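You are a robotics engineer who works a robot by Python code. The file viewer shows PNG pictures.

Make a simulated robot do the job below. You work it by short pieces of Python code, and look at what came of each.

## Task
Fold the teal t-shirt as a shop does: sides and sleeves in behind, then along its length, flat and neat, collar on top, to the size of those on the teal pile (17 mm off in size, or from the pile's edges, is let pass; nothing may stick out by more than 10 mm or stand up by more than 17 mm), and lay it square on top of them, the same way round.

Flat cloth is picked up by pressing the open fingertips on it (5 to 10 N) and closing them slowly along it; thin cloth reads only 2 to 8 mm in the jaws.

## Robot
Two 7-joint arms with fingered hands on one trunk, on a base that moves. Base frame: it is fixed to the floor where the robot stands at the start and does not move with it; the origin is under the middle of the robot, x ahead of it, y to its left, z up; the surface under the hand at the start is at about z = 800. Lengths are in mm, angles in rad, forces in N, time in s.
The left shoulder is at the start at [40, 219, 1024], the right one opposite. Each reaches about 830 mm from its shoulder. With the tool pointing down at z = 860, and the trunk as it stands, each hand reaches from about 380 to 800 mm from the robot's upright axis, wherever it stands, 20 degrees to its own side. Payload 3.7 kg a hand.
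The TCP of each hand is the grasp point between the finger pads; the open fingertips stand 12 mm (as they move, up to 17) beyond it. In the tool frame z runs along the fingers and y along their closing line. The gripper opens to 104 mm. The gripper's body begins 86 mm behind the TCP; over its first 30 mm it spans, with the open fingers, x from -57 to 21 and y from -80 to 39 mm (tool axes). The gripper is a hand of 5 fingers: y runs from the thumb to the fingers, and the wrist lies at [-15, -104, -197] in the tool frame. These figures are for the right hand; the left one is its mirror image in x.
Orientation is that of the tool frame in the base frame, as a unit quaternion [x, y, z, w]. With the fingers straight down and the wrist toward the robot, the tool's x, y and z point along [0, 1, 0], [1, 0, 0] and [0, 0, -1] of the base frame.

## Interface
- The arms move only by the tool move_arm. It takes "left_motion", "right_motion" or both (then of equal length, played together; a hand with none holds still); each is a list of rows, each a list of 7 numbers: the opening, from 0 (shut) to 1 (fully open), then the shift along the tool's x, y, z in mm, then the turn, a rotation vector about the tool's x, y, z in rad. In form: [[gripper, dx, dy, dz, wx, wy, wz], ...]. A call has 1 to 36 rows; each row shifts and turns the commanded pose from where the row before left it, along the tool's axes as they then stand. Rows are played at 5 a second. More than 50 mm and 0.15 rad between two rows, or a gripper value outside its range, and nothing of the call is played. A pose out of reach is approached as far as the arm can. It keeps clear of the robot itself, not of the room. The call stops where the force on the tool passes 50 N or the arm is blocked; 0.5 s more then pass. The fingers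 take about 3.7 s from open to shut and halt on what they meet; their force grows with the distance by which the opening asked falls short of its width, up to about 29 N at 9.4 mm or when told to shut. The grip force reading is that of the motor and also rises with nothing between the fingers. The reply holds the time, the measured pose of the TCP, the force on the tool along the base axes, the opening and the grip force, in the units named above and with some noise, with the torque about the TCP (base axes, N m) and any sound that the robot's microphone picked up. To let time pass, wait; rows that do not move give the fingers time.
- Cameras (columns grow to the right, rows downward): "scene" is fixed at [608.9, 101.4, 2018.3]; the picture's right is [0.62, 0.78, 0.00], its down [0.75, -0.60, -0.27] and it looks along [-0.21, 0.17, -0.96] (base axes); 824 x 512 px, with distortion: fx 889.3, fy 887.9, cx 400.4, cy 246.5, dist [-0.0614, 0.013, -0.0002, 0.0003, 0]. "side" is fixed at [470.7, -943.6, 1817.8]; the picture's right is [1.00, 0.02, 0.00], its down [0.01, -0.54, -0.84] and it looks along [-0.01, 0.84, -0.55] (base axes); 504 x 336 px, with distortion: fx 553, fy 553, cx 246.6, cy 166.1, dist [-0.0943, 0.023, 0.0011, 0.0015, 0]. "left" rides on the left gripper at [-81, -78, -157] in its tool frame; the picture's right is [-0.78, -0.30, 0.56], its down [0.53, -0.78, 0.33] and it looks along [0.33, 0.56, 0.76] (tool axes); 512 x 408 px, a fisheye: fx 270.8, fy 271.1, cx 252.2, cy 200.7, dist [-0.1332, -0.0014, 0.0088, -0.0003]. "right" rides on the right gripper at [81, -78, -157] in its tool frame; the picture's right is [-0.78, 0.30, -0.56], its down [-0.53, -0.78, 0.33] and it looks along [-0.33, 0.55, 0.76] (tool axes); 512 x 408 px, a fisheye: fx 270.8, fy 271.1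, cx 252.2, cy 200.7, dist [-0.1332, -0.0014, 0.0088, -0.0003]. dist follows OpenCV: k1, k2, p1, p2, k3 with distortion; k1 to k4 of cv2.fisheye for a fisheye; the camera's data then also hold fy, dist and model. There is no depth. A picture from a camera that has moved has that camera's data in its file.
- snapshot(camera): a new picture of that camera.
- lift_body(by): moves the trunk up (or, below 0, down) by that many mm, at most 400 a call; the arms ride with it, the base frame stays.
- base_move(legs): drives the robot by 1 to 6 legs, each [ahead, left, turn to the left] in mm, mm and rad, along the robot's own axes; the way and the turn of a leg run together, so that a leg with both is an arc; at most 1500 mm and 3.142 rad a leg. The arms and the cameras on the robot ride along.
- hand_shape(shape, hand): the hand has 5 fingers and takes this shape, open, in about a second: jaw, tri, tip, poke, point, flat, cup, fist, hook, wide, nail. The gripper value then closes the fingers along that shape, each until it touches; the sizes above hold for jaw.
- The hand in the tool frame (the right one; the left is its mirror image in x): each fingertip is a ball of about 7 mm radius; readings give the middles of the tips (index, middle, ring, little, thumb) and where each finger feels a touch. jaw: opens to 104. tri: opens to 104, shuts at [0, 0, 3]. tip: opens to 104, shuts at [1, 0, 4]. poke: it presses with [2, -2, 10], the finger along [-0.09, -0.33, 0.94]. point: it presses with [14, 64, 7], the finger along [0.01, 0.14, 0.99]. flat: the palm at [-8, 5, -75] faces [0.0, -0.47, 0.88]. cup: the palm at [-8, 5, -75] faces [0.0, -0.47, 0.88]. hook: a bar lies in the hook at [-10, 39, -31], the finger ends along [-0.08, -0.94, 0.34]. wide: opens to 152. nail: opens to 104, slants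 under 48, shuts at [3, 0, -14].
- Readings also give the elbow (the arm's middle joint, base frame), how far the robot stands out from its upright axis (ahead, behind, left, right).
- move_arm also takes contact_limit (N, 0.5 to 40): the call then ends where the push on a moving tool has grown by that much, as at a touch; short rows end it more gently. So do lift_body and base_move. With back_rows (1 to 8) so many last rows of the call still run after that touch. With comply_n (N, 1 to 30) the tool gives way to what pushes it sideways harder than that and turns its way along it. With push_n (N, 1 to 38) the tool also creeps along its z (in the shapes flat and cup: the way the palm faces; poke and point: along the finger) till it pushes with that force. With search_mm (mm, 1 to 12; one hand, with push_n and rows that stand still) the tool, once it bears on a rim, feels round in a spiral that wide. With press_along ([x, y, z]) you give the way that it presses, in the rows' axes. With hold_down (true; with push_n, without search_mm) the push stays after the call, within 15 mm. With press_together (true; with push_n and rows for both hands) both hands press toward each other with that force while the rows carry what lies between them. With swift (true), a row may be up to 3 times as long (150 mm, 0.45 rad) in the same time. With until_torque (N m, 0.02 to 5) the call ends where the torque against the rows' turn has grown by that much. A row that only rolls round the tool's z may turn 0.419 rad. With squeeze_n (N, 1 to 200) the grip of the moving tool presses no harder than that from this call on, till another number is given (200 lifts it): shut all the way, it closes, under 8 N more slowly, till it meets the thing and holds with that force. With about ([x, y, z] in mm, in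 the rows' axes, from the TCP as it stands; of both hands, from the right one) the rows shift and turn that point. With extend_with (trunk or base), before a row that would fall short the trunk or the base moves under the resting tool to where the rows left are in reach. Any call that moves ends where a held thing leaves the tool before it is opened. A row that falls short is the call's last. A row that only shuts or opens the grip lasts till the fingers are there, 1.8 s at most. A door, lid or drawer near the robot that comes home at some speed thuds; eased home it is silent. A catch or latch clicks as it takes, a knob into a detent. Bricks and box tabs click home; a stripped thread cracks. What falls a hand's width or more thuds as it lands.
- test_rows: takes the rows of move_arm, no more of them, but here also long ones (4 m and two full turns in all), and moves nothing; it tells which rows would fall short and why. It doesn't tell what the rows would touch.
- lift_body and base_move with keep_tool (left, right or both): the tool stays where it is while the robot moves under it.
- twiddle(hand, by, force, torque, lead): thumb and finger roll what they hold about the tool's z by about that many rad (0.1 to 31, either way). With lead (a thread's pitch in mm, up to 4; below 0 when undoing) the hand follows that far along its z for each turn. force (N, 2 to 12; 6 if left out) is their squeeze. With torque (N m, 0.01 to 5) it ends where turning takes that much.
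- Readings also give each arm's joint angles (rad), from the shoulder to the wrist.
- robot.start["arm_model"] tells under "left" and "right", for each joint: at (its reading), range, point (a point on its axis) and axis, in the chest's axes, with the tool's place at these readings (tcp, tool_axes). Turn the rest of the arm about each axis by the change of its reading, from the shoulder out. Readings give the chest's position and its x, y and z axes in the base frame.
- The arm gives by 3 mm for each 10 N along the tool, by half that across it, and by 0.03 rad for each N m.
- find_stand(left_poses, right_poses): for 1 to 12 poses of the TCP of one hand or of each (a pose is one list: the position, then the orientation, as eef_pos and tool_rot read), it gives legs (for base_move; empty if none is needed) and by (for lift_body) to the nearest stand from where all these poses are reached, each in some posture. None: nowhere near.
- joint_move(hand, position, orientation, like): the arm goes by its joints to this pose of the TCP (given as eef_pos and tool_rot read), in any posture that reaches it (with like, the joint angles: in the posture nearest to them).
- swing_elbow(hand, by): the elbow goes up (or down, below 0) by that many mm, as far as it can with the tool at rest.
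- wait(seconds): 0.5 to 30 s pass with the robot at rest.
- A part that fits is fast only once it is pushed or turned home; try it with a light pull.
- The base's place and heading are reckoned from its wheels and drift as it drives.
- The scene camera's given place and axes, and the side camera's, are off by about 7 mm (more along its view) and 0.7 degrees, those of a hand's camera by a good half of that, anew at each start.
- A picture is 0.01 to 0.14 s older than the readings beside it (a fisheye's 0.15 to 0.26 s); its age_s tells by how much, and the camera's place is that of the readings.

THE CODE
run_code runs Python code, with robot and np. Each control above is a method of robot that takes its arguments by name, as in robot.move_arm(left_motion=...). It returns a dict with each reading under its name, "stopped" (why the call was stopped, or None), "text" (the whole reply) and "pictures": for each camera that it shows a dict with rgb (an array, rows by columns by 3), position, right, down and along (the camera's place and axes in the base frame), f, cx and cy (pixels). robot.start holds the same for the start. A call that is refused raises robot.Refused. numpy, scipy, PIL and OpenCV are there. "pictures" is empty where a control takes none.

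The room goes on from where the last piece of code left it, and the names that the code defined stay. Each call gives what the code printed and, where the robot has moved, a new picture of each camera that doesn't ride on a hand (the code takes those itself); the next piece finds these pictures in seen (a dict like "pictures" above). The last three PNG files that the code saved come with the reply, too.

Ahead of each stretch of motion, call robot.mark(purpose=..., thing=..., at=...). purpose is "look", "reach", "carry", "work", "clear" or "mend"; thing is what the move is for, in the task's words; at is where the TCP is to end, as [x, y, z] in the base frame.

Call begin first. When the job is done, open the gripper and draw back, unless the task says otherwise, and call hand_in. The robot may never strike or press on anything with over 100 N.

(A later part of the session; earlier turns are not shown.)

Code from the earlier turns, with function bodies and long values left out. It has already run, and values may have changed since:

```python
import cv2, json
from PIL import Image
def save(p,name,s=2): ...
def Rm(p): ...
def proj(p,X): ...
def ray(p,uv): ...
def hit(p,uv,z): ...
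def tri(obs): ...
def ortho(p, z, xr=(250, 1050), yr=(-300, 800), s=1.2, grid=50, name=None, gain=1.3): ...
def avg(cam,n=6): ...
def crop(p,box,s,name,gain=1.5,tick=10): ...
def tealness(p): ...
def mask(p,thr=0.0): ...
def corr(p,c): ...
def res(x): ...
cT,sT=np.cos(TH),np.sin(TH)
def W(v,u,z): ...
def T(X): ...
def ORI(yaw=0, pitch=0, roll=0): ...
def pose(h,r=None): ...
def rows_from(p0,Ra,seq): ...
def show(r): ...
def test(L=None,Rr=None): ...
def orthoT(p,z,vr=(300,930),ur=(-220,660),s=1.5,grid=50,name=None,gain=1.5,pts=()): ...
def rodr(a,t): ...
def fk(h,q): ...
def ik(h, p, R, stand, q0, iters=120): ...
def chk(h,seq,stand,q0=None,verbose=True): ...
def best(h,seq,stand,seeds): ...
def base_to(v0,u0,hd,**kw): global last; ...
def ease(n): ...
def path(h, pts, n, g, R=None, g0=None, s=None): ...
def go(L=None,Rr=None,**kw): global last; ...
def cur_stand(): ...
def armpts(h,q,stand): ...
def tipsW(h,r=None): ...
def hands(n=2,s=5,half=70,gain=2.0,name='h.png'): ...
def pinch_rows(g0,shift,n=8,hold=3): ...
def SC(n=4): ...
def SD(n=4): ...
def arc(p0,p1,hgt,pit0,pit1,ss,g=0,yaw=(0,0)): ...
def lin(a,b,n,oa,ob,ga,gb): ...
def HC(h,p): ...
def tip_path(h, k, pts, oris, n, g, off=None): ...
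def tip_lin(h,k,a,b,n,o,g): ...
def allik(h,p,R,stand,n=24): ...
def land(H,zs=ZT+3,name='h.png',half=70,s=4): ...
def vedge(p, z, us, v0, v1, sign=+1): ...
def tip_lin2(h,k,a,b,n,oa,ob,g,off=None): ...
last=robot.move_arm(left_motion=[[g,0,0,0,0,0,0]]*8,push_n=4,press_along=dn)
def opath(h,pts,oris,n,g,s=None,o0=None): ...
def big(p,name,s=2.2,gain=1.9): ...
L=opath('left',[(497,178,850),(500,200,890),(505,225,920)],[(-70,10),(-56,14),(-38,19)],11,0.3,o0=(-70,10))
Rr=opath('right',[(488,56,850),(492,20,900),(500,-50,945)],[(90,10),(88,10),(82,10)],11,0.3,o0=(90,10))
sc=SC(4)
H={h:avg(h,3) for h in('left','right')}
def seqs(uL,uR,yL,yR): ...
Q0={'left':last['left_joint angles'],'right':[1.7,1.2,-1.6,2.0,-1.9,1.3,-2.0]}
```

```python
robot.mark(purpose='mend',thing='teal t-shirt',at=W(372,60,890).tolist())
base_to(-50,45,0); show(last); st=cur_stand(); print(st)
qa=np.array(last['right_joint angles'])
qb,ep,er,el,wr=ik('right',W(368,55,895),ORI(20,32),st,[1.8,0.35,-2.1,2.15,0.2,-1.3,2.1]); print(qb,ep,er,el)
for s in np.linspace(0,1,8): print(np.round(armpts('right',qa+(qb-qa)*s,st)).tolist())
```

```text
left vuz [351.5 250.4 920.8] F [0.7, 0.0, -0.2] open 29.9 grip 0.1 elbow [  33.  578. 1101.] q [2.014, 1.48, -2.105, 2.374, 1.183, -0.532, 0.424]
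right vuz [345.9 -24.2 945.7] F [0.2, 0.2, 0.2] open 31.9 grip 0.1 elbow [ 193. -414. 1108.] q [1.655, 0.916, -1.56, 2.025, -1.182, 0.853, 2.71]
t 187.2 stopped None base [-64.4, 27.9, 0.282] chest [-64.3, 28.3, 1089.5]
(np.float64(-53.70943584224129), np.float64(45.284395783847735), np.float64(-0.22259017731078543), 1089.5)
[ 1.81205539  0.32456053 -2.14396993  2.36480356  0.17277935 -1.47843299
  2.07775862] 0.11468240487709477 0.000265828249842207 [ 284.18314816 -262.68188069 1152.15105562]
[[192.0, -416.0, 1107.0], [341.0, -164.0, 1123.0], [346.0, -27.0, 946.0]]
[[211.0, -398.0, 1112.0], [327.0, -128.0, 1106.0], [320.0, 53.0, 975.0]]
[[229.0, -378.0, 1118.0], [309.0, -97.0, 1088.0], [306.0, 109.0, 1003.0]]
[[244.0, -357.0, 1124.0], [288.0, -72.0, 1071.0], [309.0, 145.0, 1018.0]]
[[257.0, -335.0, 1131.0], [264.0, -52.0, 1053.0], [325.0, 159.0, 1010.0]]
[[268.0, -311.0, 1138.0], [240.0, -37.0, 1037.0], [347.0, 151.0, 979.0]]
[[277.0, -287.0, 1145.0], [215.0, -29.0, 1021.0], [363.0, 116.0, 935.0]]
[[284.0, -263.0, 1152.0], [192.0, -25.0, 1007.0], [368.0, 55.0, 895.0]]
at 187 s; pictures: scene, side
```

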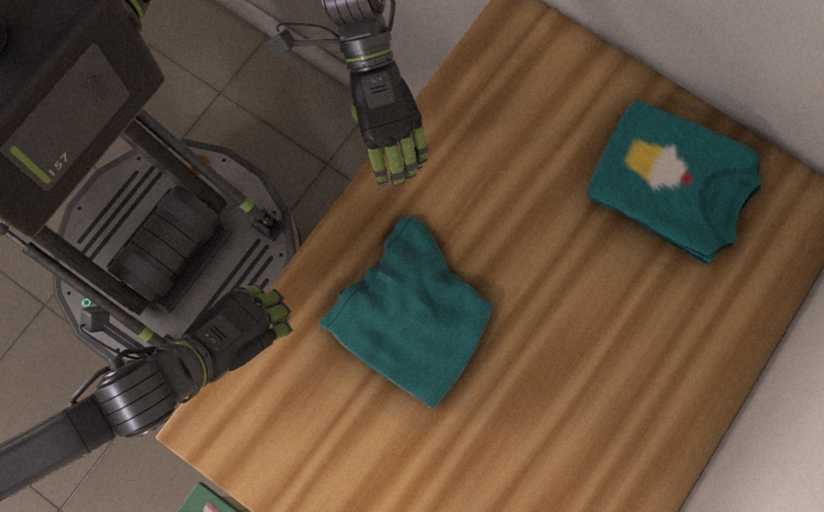

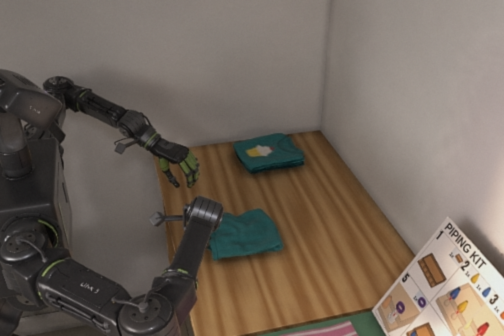

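```python
robot.mark(purpose='mend',thing='teal t-shirt',at=W(362,50,890).tolist())
R_=ORI(20,32)
last=robot.joint_move(hand='right',position=W(362,50,890).tolist(),orientation=R_.as_quat().tolist(),like=[float(x) for x in qb]); show(last)
L=opath('left',[(365,222,880)],[(-22,32)],5,0.3,o0=(-38,19))
test(L,None)
go(L,None)
H={h:avg(h,6) for h in('left','right')}
big(H['left'],'b.png',gain=2.2); big(H['right'],'c.png',gain=2.0)
```

```text
left vuz [352.4 251.1 920.4] F [0.5, 0.0, -0.2] open 29.9 grip 0.0 elbow [  34.  578. 1101.] q [2.014, 1.478, -2.103, 2.372, 1.183, -0.532, 0.426]
right vuz [362.   50.3 890.8] F [0.2, 0.3, -0.1] open 31.9 grip 0.0 elbow [ 284. -280. 1123.] q [1.716, 0.391, -2.082, 2.396, 0.122, -1.517, 1.981]
t 190.9 stopped None base [-64.5, 27.9, 0.282] chest [-63.6, 29.3, 1089.5]
every row is in reach
left fingertips at the last pose, as now bent (base frame): [[309.0, 308.0, 889.0], [310.0, 325.0, 889.0], [310.0, 341.0, 892.0], [307.0, 357.0, 903.0], [270.0, 318.0, 865.0]]
left vuz [365.  222.3 880.5] F [0.7, 0.1, -0.2] open 29.9 grip 0.0 elbow [  84.  566. 1080.] q [1.564, 1.318, -2.044, 2.508, -0.152, -0.827, 1.611]
right vuz [361.9  50.5 890.7] F [0.2, 0.2, -0.2] open 31.9 grip 0.1 elbow [ 284. -280. 1123.] q [1.714, 0.391, -2.082, 2.396, 0.122, -1.515, 1.981]
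t 192.4 stopped None base [-64.5, 27.9, 0.282] chest [-63.5, 29.0, 1089.5]
at 192 s; pictures: scene, side, b.png, c.png
```

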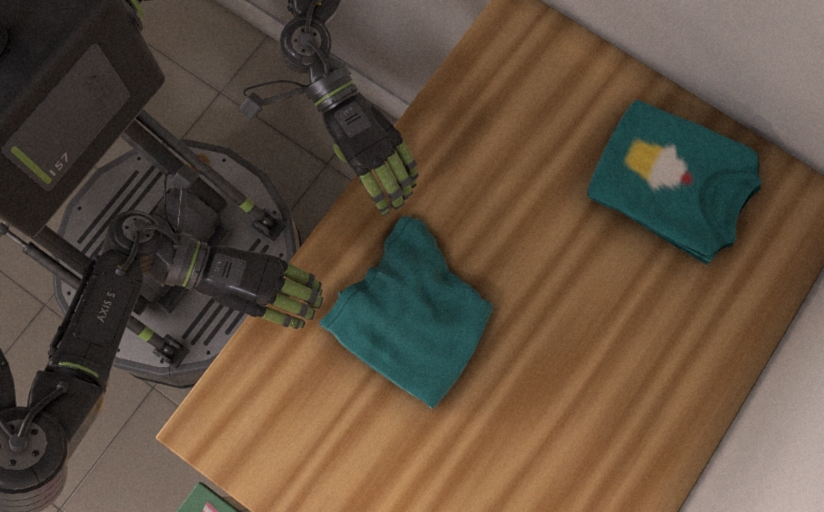

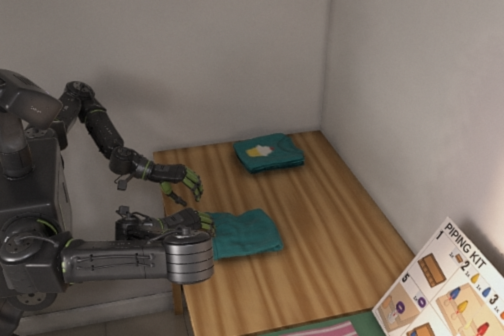

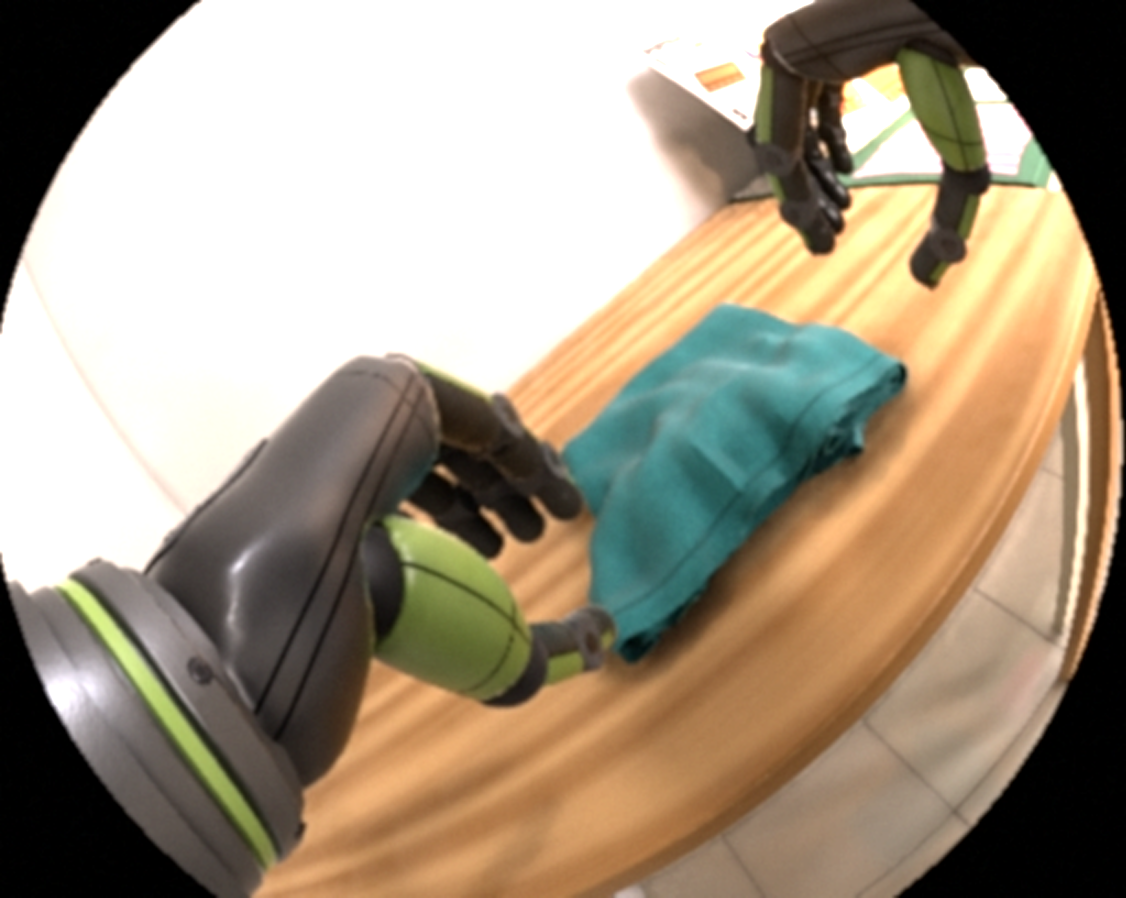

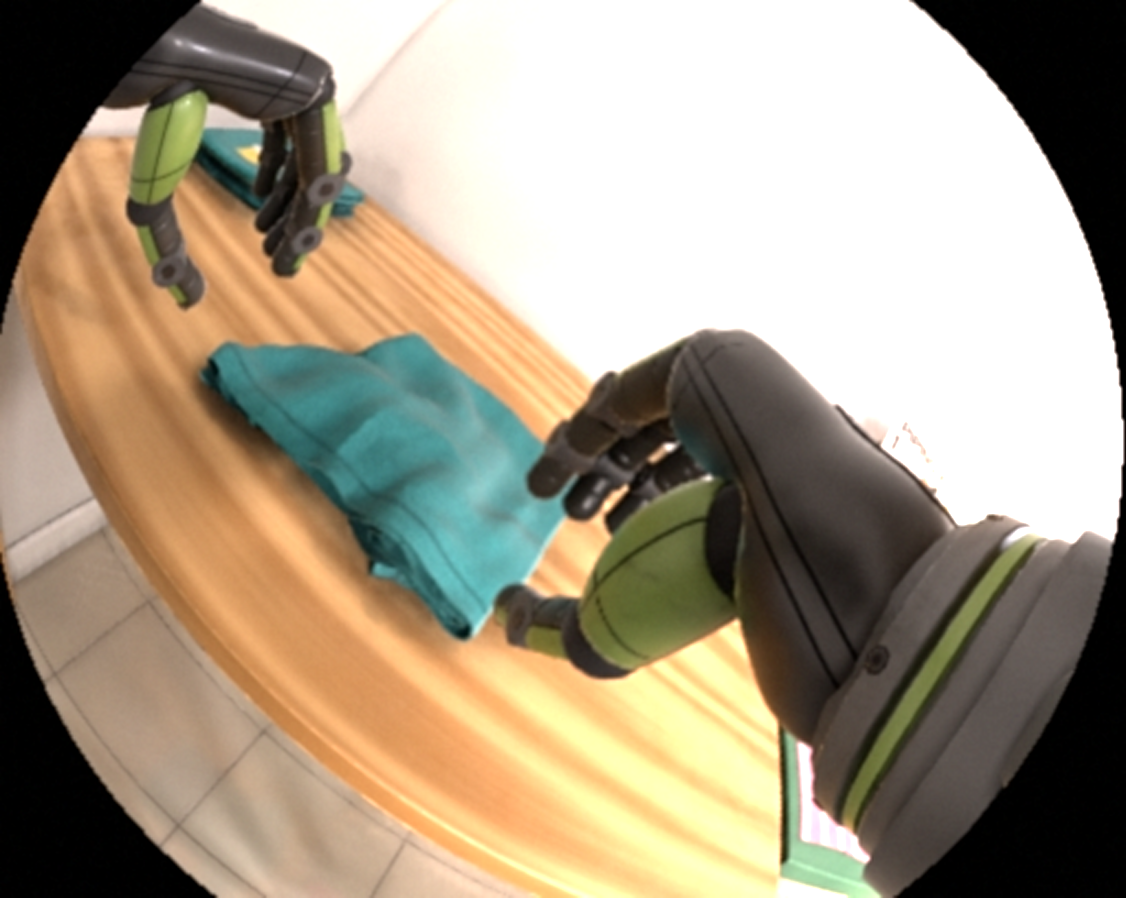

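```python
H={h:avg(h,10) for h in('left','right')}
PL=HC('left',H['left']); PR=HC('right',H['right'])
def vplane(p,v,ur,zr,s,gain):
    us=ur[1]-(np.arange(int((ur[1]-ur[0])*s))+.5)/s; zs=zr[1]-(np.arange(int((zr[1]-zr[0])*s))+.5)/s
    ZZ,UU=np.meshgrid(zs,us,indexing='ij'); X=np.stack([v*cT-UU*sT,v*sT+UU*cT,ZZ],-1).reshape(-1,3)
    uv=proj(p,X).astype(np.float32); im=cv2.remap(np.asarray(p['rgb']).astype(np.float32),uv[:,0].reshape(ZZ.shape),uv[:,1].reshape(ZZ.shape),cv2.INTER_CUBIC)
    im=np.clip(255*(np.clip(im,0,None)*gain/255)**0.75,0,255).astype(np.uint8)
    for u in range(int(np.ceil(ur[0]/20)*20),ur[1],20): c=int((ur[1]-u)*s); cv2.line(im,(c,0),(c,8),(255,255,0),1); cv2.putText(im,str(u),(c-10,20),0,0.4,(255,255,0),1)
    for z in range(int(np.ceil(zr[0]/10)*10),zr[1],10): r=int((zr[1]-z)*s); cv2.line(im,(0,r),(8,r),(255,255,0),1); cv2.putText(im,str(z),(10,r+4),0,0.4,(255,255,0),1)
    return im
Image.fromarray(np.vstack([vplane(p,394,(15,265),(775,865),5,2.0) for p in(PL,PR)])).save('a.png')
for n,a,b in [('R corner',(411,169),(213,288)),('neck peak',(391,205),(168.5,261)),('L corner low',(288,300),(91.5,170)),('far R',(328,138.5),(0,0))][:3]:
    X,e=tri([(PL,np.array(a,float)),(PR,np.array(b,float))]); print(n,np.round(T(X),1),e)
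crop(H['left'],(260,140,430,310),6,'b.png',gain=2.6); crop(H['right'],(80,135,250,305),6,'c.png',gain=2.4)
```

```text
R corner [405.7  35.  798.1] [array([-1.3, -1.3]), array([-1.3,  1.6])]
neck peak [401.8  88.4 789.8] [array([-0.7, -0.7]), array([-0.7,  0.8])]
L corner low [421.1 240.5 781.4] [array([-0.2, -0.2]), array([-0.2,  0.2])]
at 192 s; pictures: a.png, b.png, c.png
```

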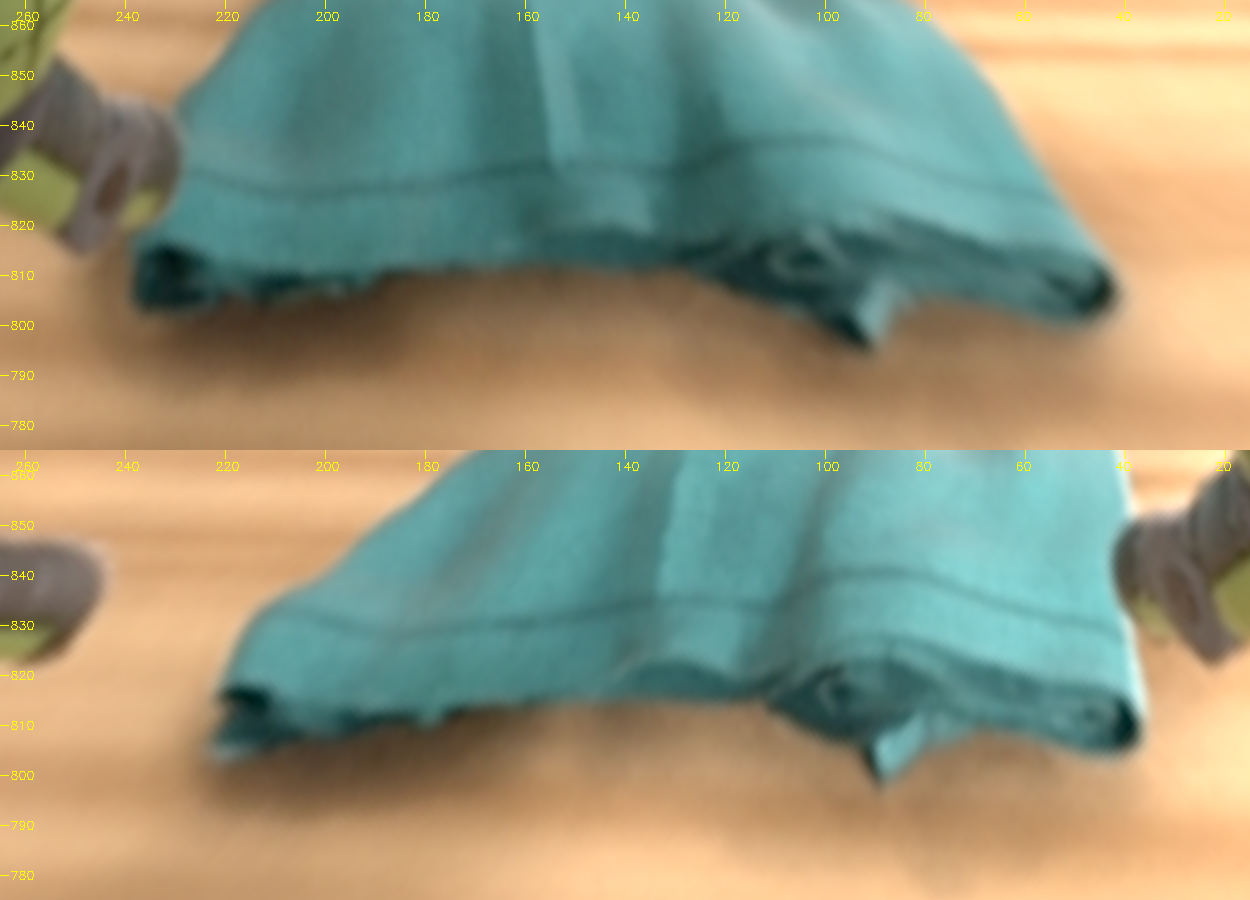

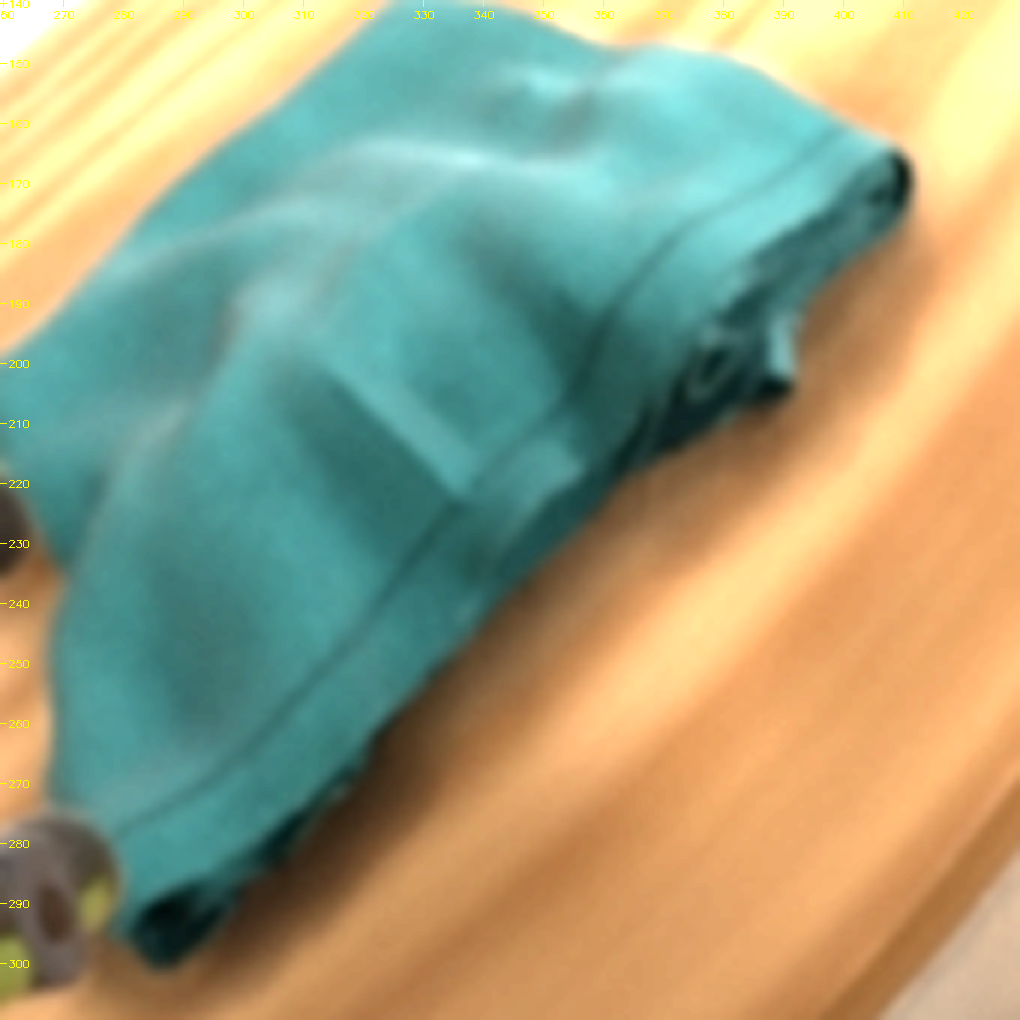

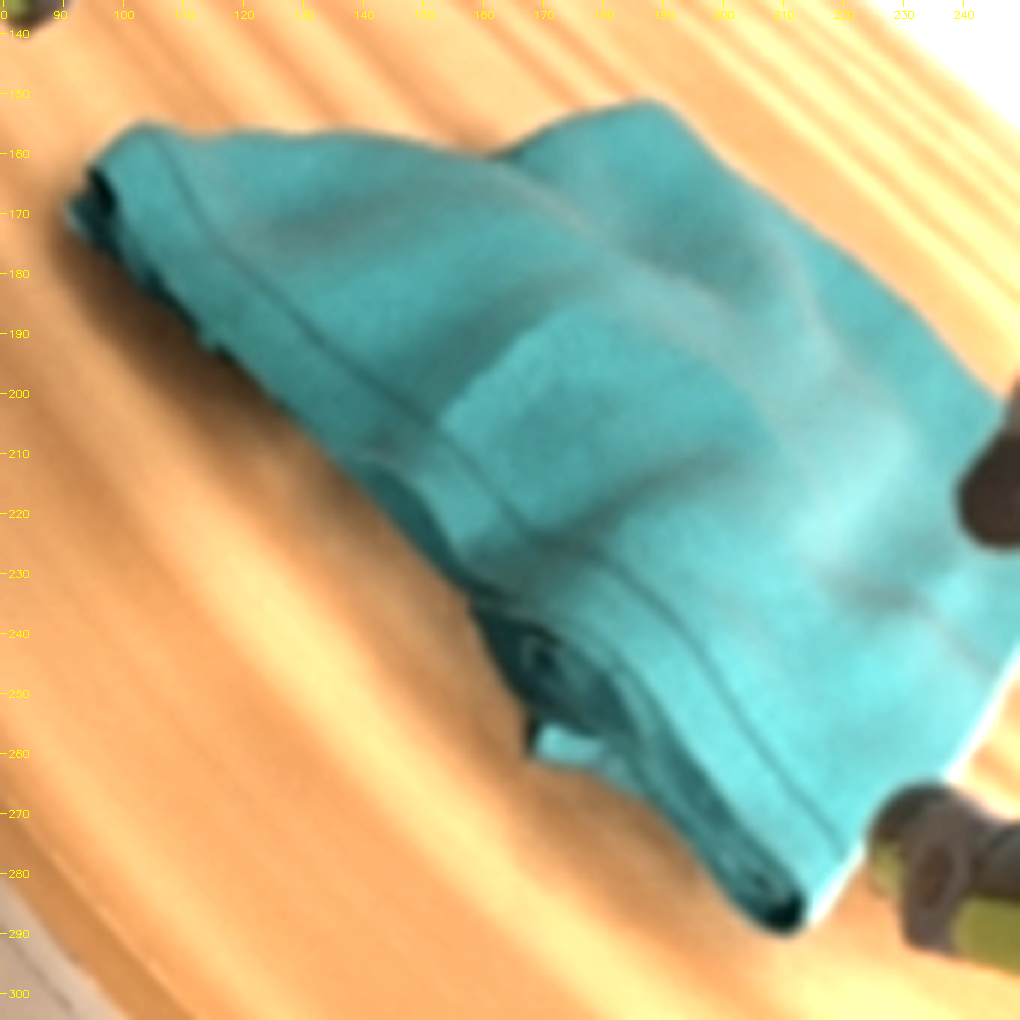

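```python
def thumb_off(g):  # told thumb centre in tool frame for opening value g
    return np.array([0,-(8+52*g),2.5])
def by_thumb(h,tp,o,g):
    R=ORI(*o); return (W(*tp)-R.apply(thumb_off(g)),R,g)
def by_thumb_seq(h,pts,oris,gs,ns):
    out=[]
    for i,n in enumerate(ns):
        for s in np.arange(1,n+1)/n:
            out.append(by_thumb(h,np.array(pts[i])*(1-s)+np.array(pts[i+1])*s,np.array(oris[i])*(1-s)+np.array(oris[i+1])*s,gs[i]*(1-s)+gs[i+1]*s))
    return out
tl=T(tipsW('left'))[4]; tr=T(tipsW('right'))[4]; print(tl,tr)
robot.mark(purpose='mend',thing='teal t-shirt',at=W(403,212,826).tolist())
L=by_thumb_seq('left',[tl,(372,223,830),(381,220,808.5)],[(-22,32),(-22,34),(-22,35)],[.3,.385,.385],[3,3])
Rr=by_thumb_seq('right',[tr,(367,50,832),(376,53,808.5)],[(20,32),(20,34),(20,35)],[.3,.385,.385],[3,3])
test(L,Rr); go(L,Rr)
H={h:avg(h,4) for h in('left','right')}
for h in H: print(h,np.round(T(tipsW(h)),1).tolist())
crop(H['left'],(200,170,360,330),6,'b.png',gain=2.6); crop(H['right'],(150,170,310,330),6,'c.png',gain=2.4)
sc=SC(4)
pts=np.r_[tipsW('left'),tipsW('right')]; pp=T(hit(sc,proj(sc,pts),812))
orthoT(sc,812,vr=(320,520),ur=(-10,290),s=4,grid=20,gain=1.8,name='a.png',pts=pp[:,:2]);
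```

```text
[348.22263765 229.01214832 865.84662656] [343.69052103  44.22080719 875.30341287]
every row is in reach
left fingertips at the last pose, as now bent (base frame): [[345.0, 308.0, 836.0], [347.0, 325.0, 836.0], [346.0, 341.0, 839.0], [343.0, 357.0, 850.0], [308.0, 318.0, 810.0]]
right fingertips at the last pose, as now bent (base frame): [[377.0, 187.0, 836.0], [387.0, 173.0, 836.0], [395.0, 158.0, 839.0], [400.0, 143.0, 850.0], [349.0, 159.0, 810.0]]
left vuz [400.4 210.9 826.2] F [0.6, -0.5, 0.0] open 38.9 grip 0.0 elbow [ 126.  547. 1055.] q [1.381, 1.159, -2.042, 2.299, -0.464, -0.826, 1.843]
right vuz [395.6  59.7 826.6] F [0.0, 0.2, 0.0] open 39.4 grip 0.1 elbow [ 290. -265. 1077.] q [1.566, 0.337, -2.201, 2.183, -0.112, -1.449, 2.058]
t 194.0 stopped None base [-64.4, 27.9, 0.282] chest [-63.0, 29.1, 1090.3]
left [[420.7, 195.6, 839.0], [427.2, 211.6, 839.0], [431.3, 227.9, 842.0], [432.4, 243.5, 852.9], [380.6, 219.1, 807.8]]
right [[416.3, 73.6, 838.0], [422.6, 57.4, 839.5], [426.2, 40.2, 841.6], [425.7, 25.3, 853.2], [375.4, 52.9, 808.6]]
at 194 s; pictures: scene, side, b.png, c.png, a.png
```

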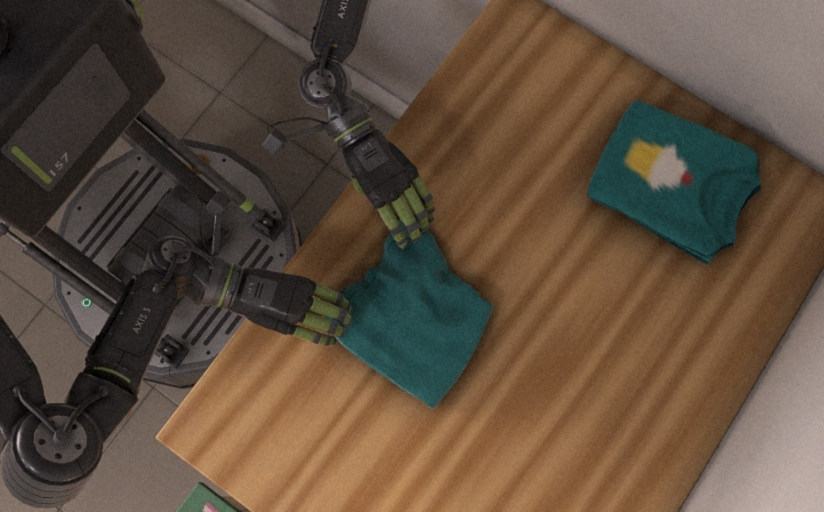

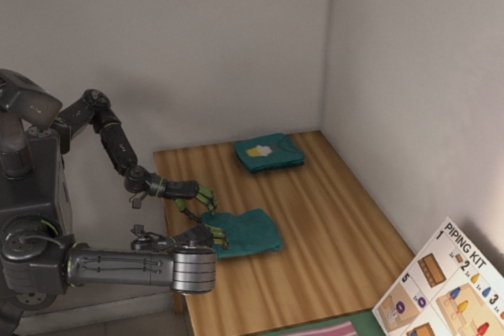

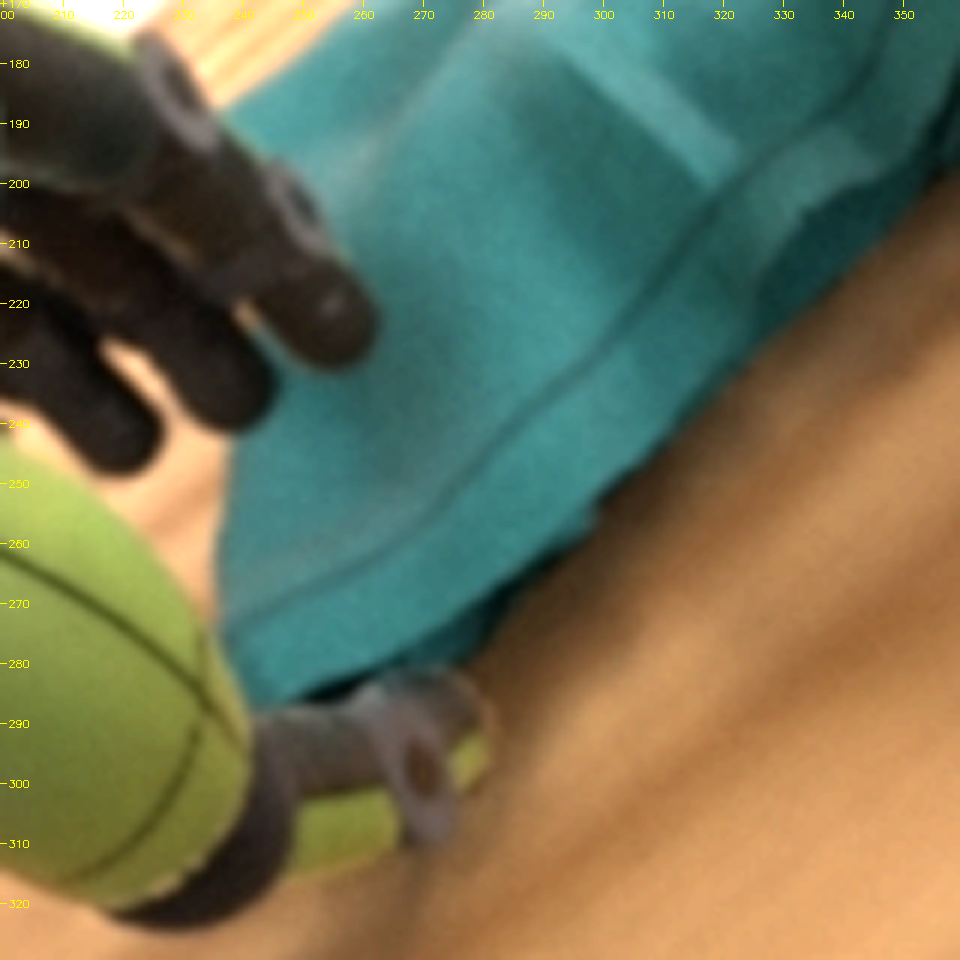

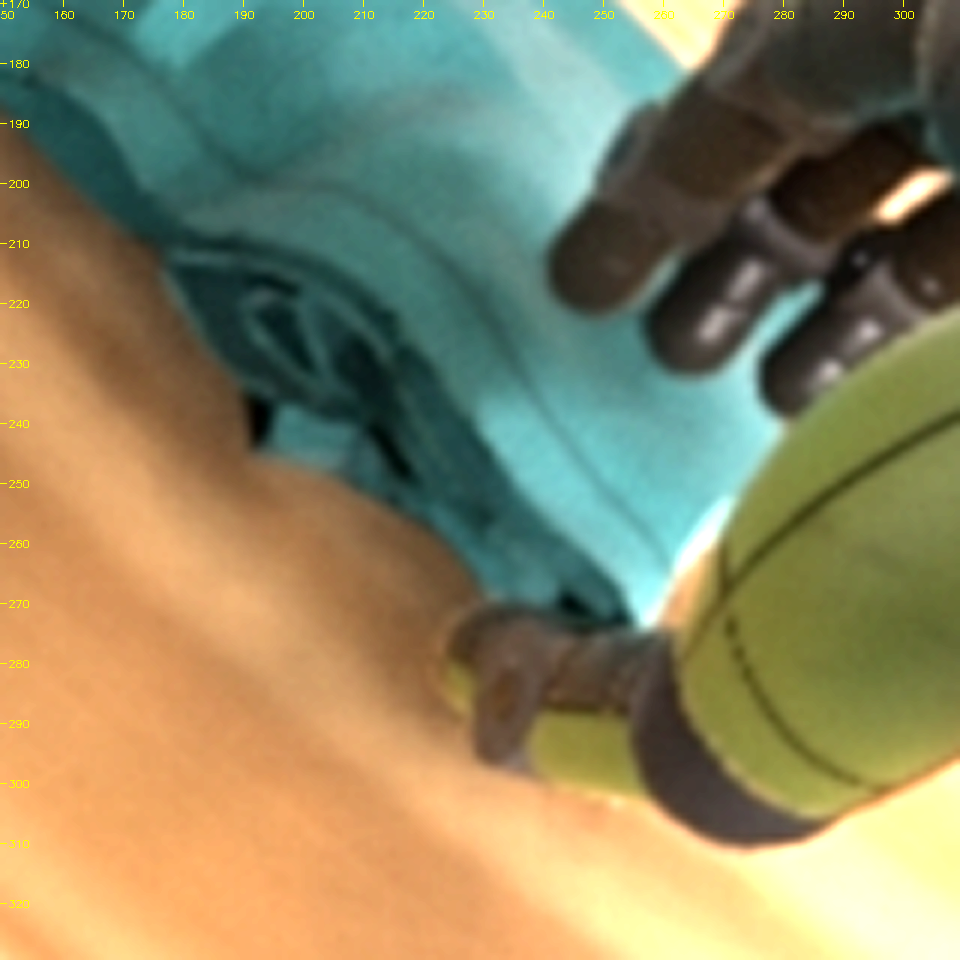

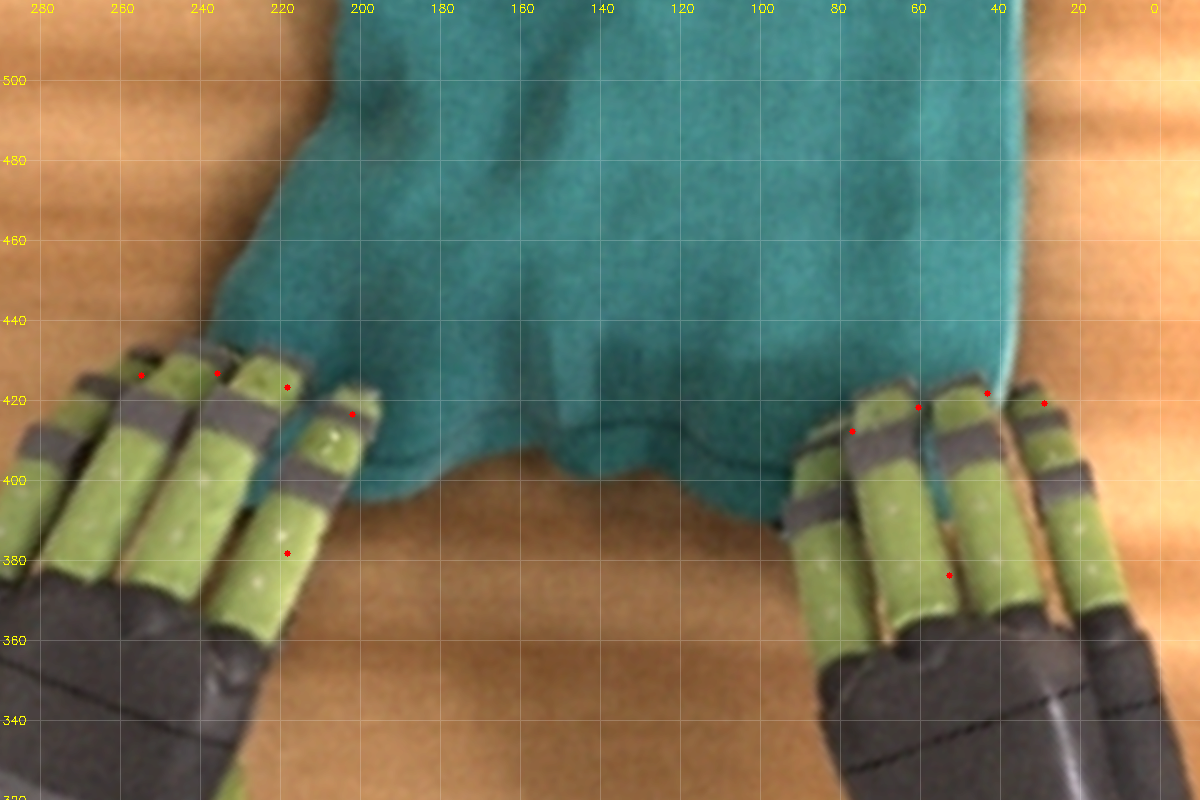

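```python
robot.mark(purpose='mend',thing='teal t-shirt',at=W(408,210,820).tolist())
L=by_thumb_seq('left',[(381,220,808.5),(384,219,804)],[(-22,35)]*2,[.385,.385],[2])
Rr=by_thumb_seq('right',[(376,53,808.5),(378,51,804)],[(20,35)]*2,[.385,.385],[2])
go(L,Rr)
H={h:avg(h,4) for h in('left','right')}
for h in H: print(h,np.round(T(tipsW(h)),1).tolist())
print(last['text'][-900:])
crop(H['left'],(200,170,360,330),6,'b.png',gain=2.6); crop(H['right'],(150,170,310,330),6,'c.png',gain=2.4)
```

```text
left vuz [403.3 210.8 823.9] F [-0.9, 0.2, 4.2] open 38.7 grip 0.1 elbow [ 129.  545. 1053.] q [1.374, 1.148, -2.037, 2.283, -0.461, -0.829, 1.848]
right vuz [398.   59.6 824.2] F [-1.0, -0.7, 4.5] open 38.5 grip 0.1 elbow [ 290. -266. 1074.] q [1.555, 0.34, -2.204, 2.169, -0.129, -1.436, 2.063]
t 194.9 stopped None base [-64.5, 27.9, 0.282] chest [-64.4, 28.7, 1090.2]
left [[423.7, 195.7, 836.7], [430.1, 211.7, 836.7], [434.0, 228.0, 839.7], [435.0, 243.7, 850.7], [385.2, 217.9, 807.2]]
right [[418.6, 73.5, 835.8], [424.9, 57.3, 837.2], [428.6, 40.1, 839.3], [427.9, 25.2, 850.8], [379.0, 53.1, 806.7]]
_elbow: [-30.1, 558.9, 1053.0]
right_eef_pos: [365.0, 169.4, 824.2]
right_tool_rot: [0.429, 0.851, 0.271, 0.136]
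right_wrist_force: [-1.0, -0.7, 4.5]
right_ft_torque: [-0.02, 0.15, 0.03]
right_opening: 38.5
right_grip_force: 0.1
right_shape: jaw
right_fingertips: [[6.0, 26.4, 4.5], [-11.4, 27.5, 3.5], [-28.8, 26.7, 0.4], [-42.6, 28.7, -12.3], [0.4, -26.4, 2.7]]
right_touch: [-, -, -, -, [3.7, -28.5, 11.4]]
right_joint angles: [1.555, 0.34, -2.204, 2.169, -0.129, -1.436, 2.063]
right_elbow: [353.0, -173.9, 1073.9]
left joints allow a turn about the tool's z of: [5.236, -1.745]
right joints allow a turn about the tool's z of: [1.222, -4.363]
trunk travel left (down, up): [-327.0, 144.0]
robot x, y, heading: [-64.5, 27.9, 0.282]
stands out: [500.0, 390.0, 570.0, 380.0]
chest position: [-64.4, 28.7, 1090.2]
chest axes: [[0.9602, 0.2794, 0.0], [-0.2794, 0.9602, -0.001], [-0.0002, 0.001, 1.0]]
at 195 s; pictures: scene, side, b.png, c.png
```

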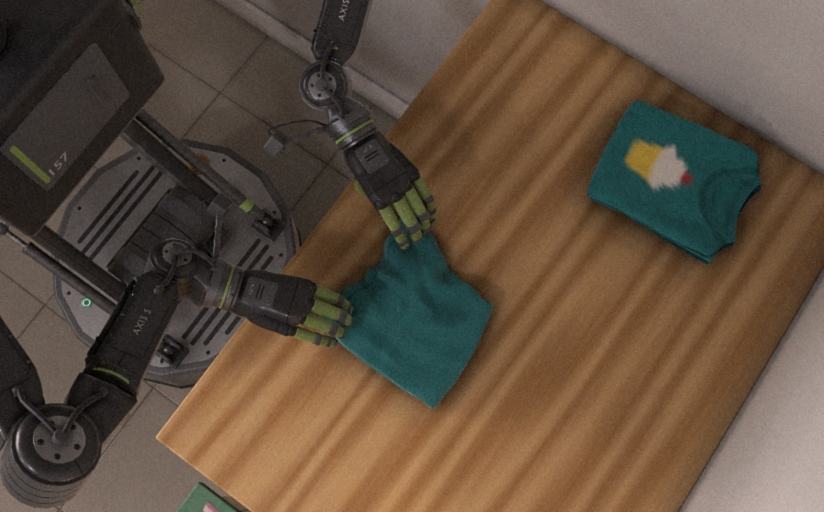

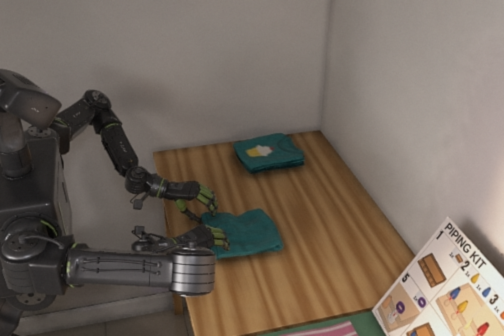

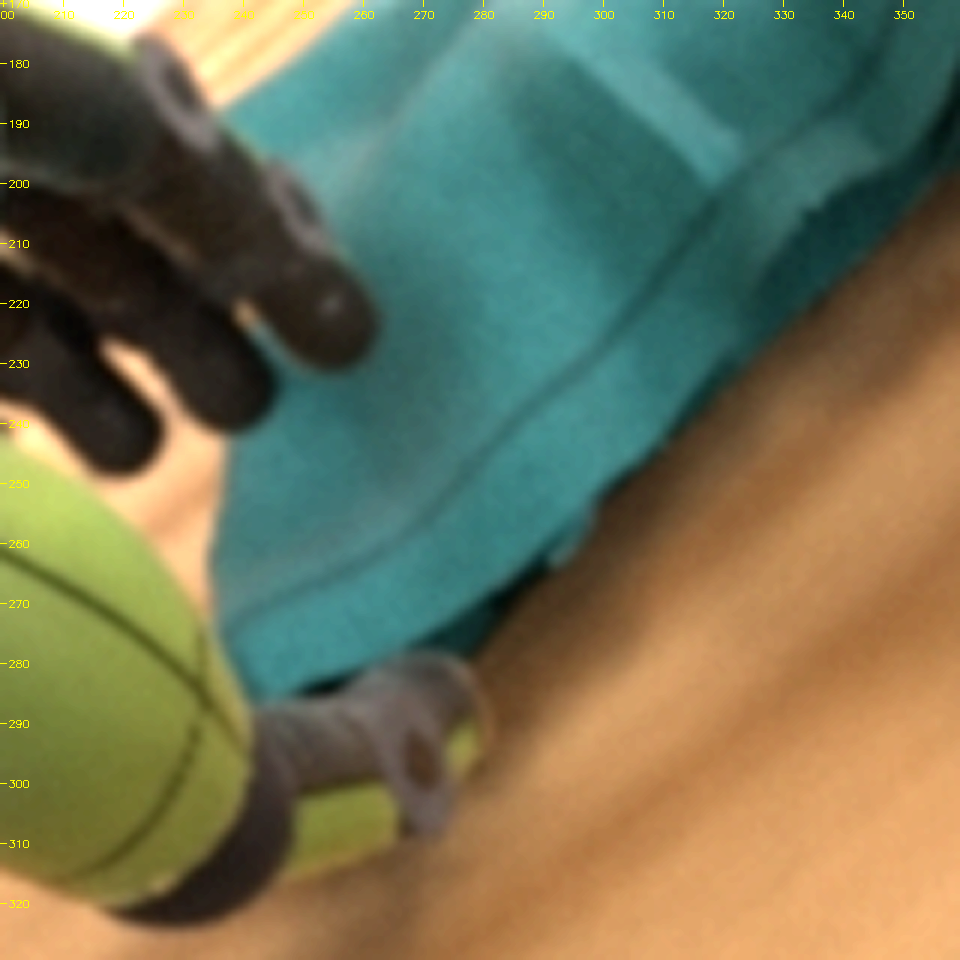

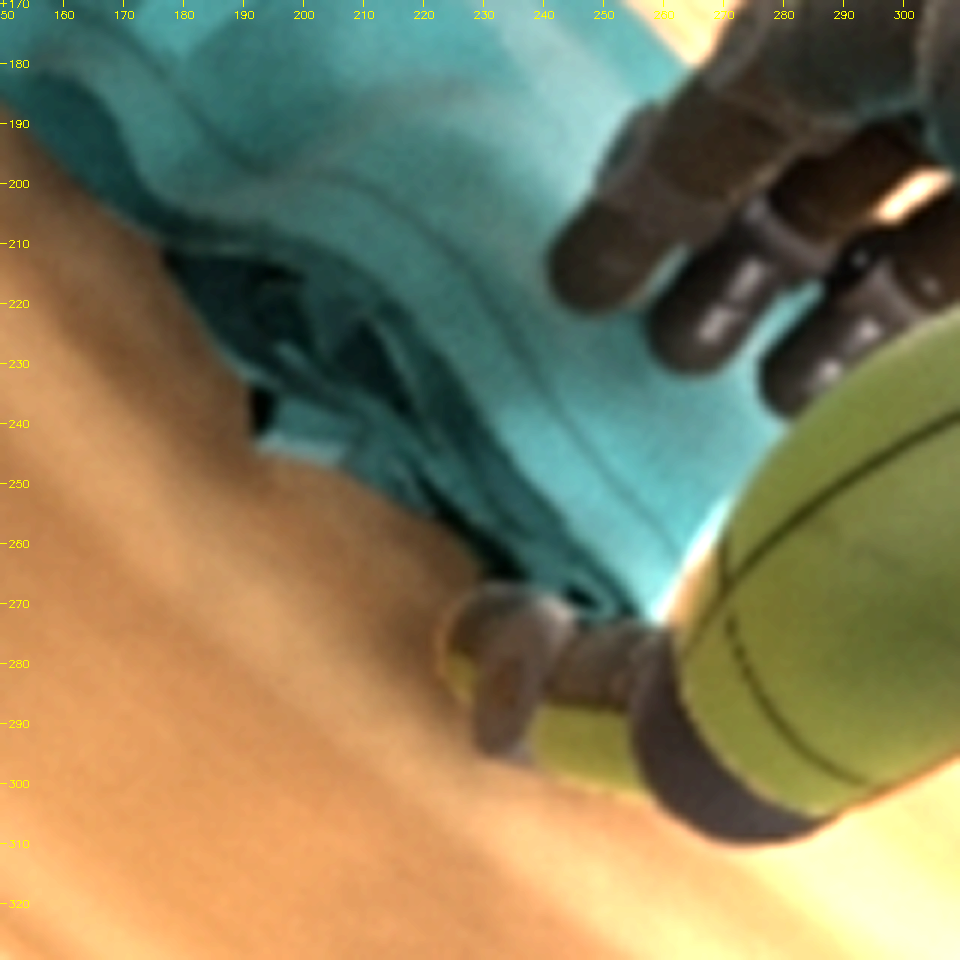

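```python
L=by_thumb_seq('left',[(384,219,807),(398,216,808),(407,213,815),(407,213,815)],[(-22,35),(-22,35),(-22,32),(-22,32)],[.385,.27,0,0],[3,7,3])
Rr=by_thumb_seq('right',[(378,51,807),(392,53,808.5),(400,55,815),(400,55,815)],[(20,35),(20,35),(20,32),(20,32)],[.385,.27,0,0],[3,7,3])
go(L,Rr,squeeze_n=14)
H={h:avg(h,4) for h in('left','right')}
crop(H['left'],(200,170,360,330),6,'b.png',gain=2.6); crop(H['right'],(150,170,310,330),6,'c.png',gain=2.4)
```

```text
left vuz [413.2 212.  819.7] F [0.4, -0.5, -0.7] open 4.6 grip 14.0 elbow [ 138.  542. 1057.] q [1.421, 1.126, -2.039, 2.258, -0.339, -0.799, 1.787]
right vuz [406.1  56.  819. ] F [0.7, 0.3, 0.0] open 7.9 grip 14.1 elbow [ 289. -268. 1083.] q [1.588, 0.347, -2.197, 2.152, -0.049, -1.377, 2.056]
t 197.8 stopped None base [-64.5, 27.9, 0.282] chest [-63.0, 29.2, 1088.7]
at 198 s; pictures: scene, side, b.png, c.png
```

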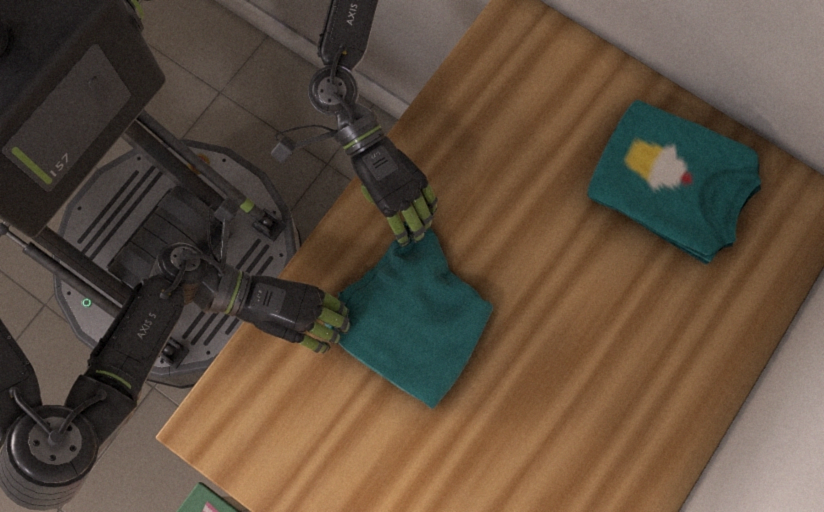

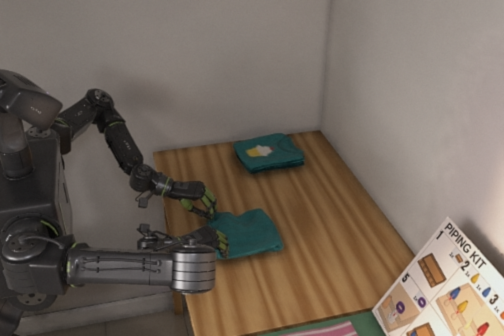

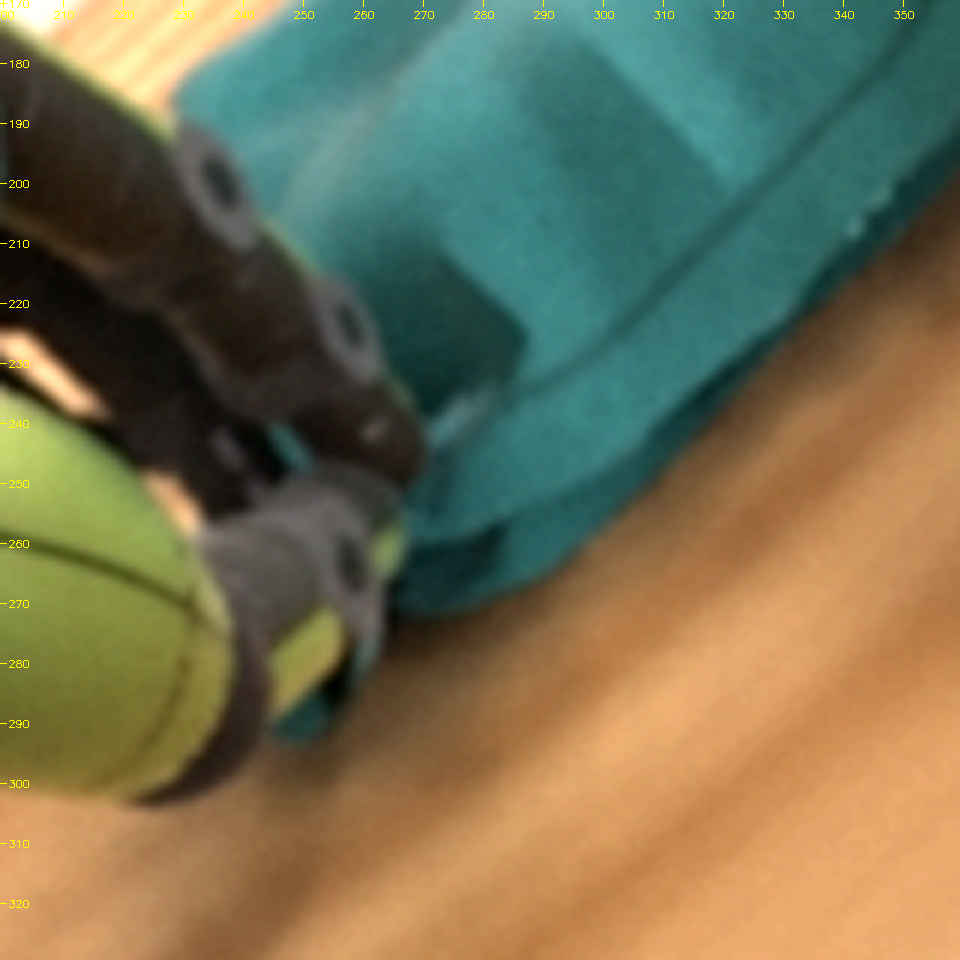

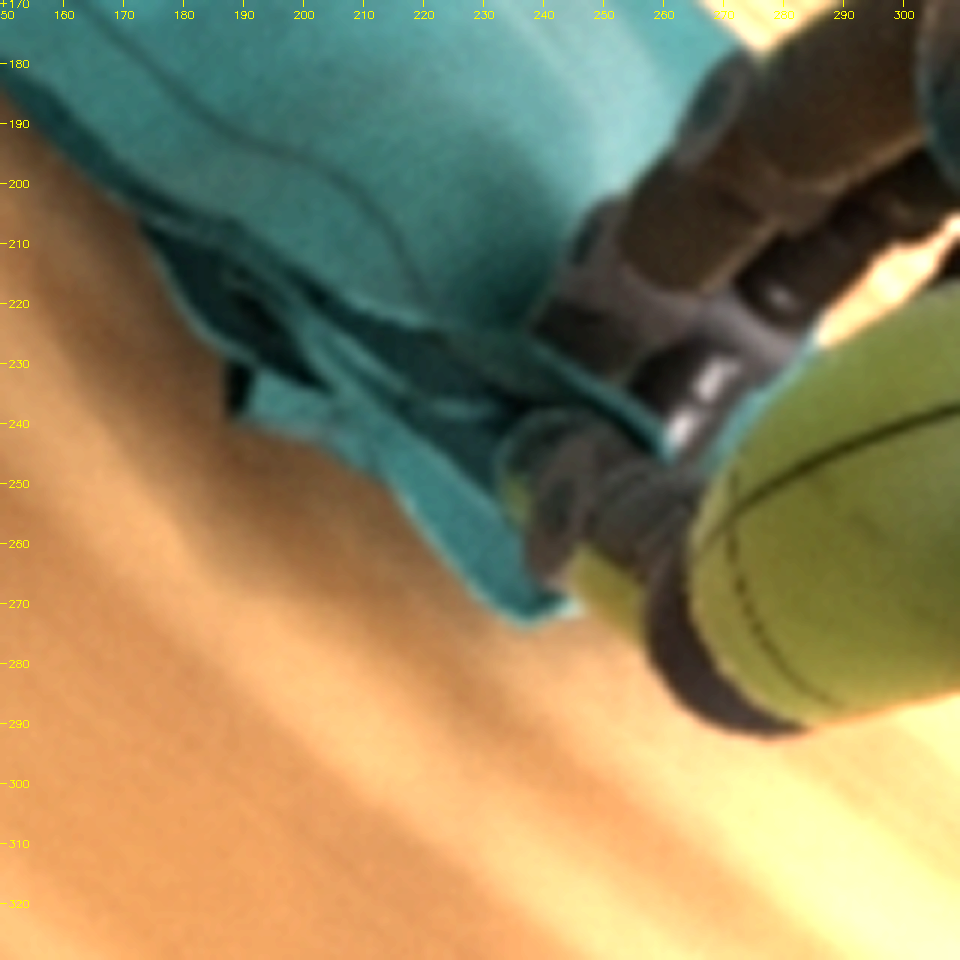

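```python
robot.mark(purpose='mend',thing='teal t-shirt',at=W(420,210,872).tolist())
L=lin((413,212,820),(421,211,872),4,(-22,32),(-22,27),0,0)
Rr=lin((406,56,819),(414,56,871),4,(20,32),(20,27),0,0)
go(L,Rr)
H={h:avg(h,4) for h in('left','right')}
crop(H['left'],(180,130,420,370),4,'b.png',gain=2.8); crop(H['right'],(90,130,330,370),4,'c.png',gain=2.6)
```

```text
left vuz [420.3 210.7 871.6] F [0.5, -0.2, 0.0] open 4.4 grip 14.0 elbow [ 138.  543. 1098.] q [1.686, 1.133, -2.066, 2.309, 0.093, -0.77, 1.571]
right vuz [414.   55.5 871. ] F [0.4, 0.2, -0.3] open 8.1 grip 13.9 elbow [ 282. -281. 1133.] q [1.747, 0.393, -2.089, 2.192, 0.23, -1.264, 1.941]
t 199.1 stopped None base [-64.5, 27.9, 0.282] chest [-62.8, 29.1, 1089.6]
at 199 s; pictures: scene, side, b.png, c.png
```

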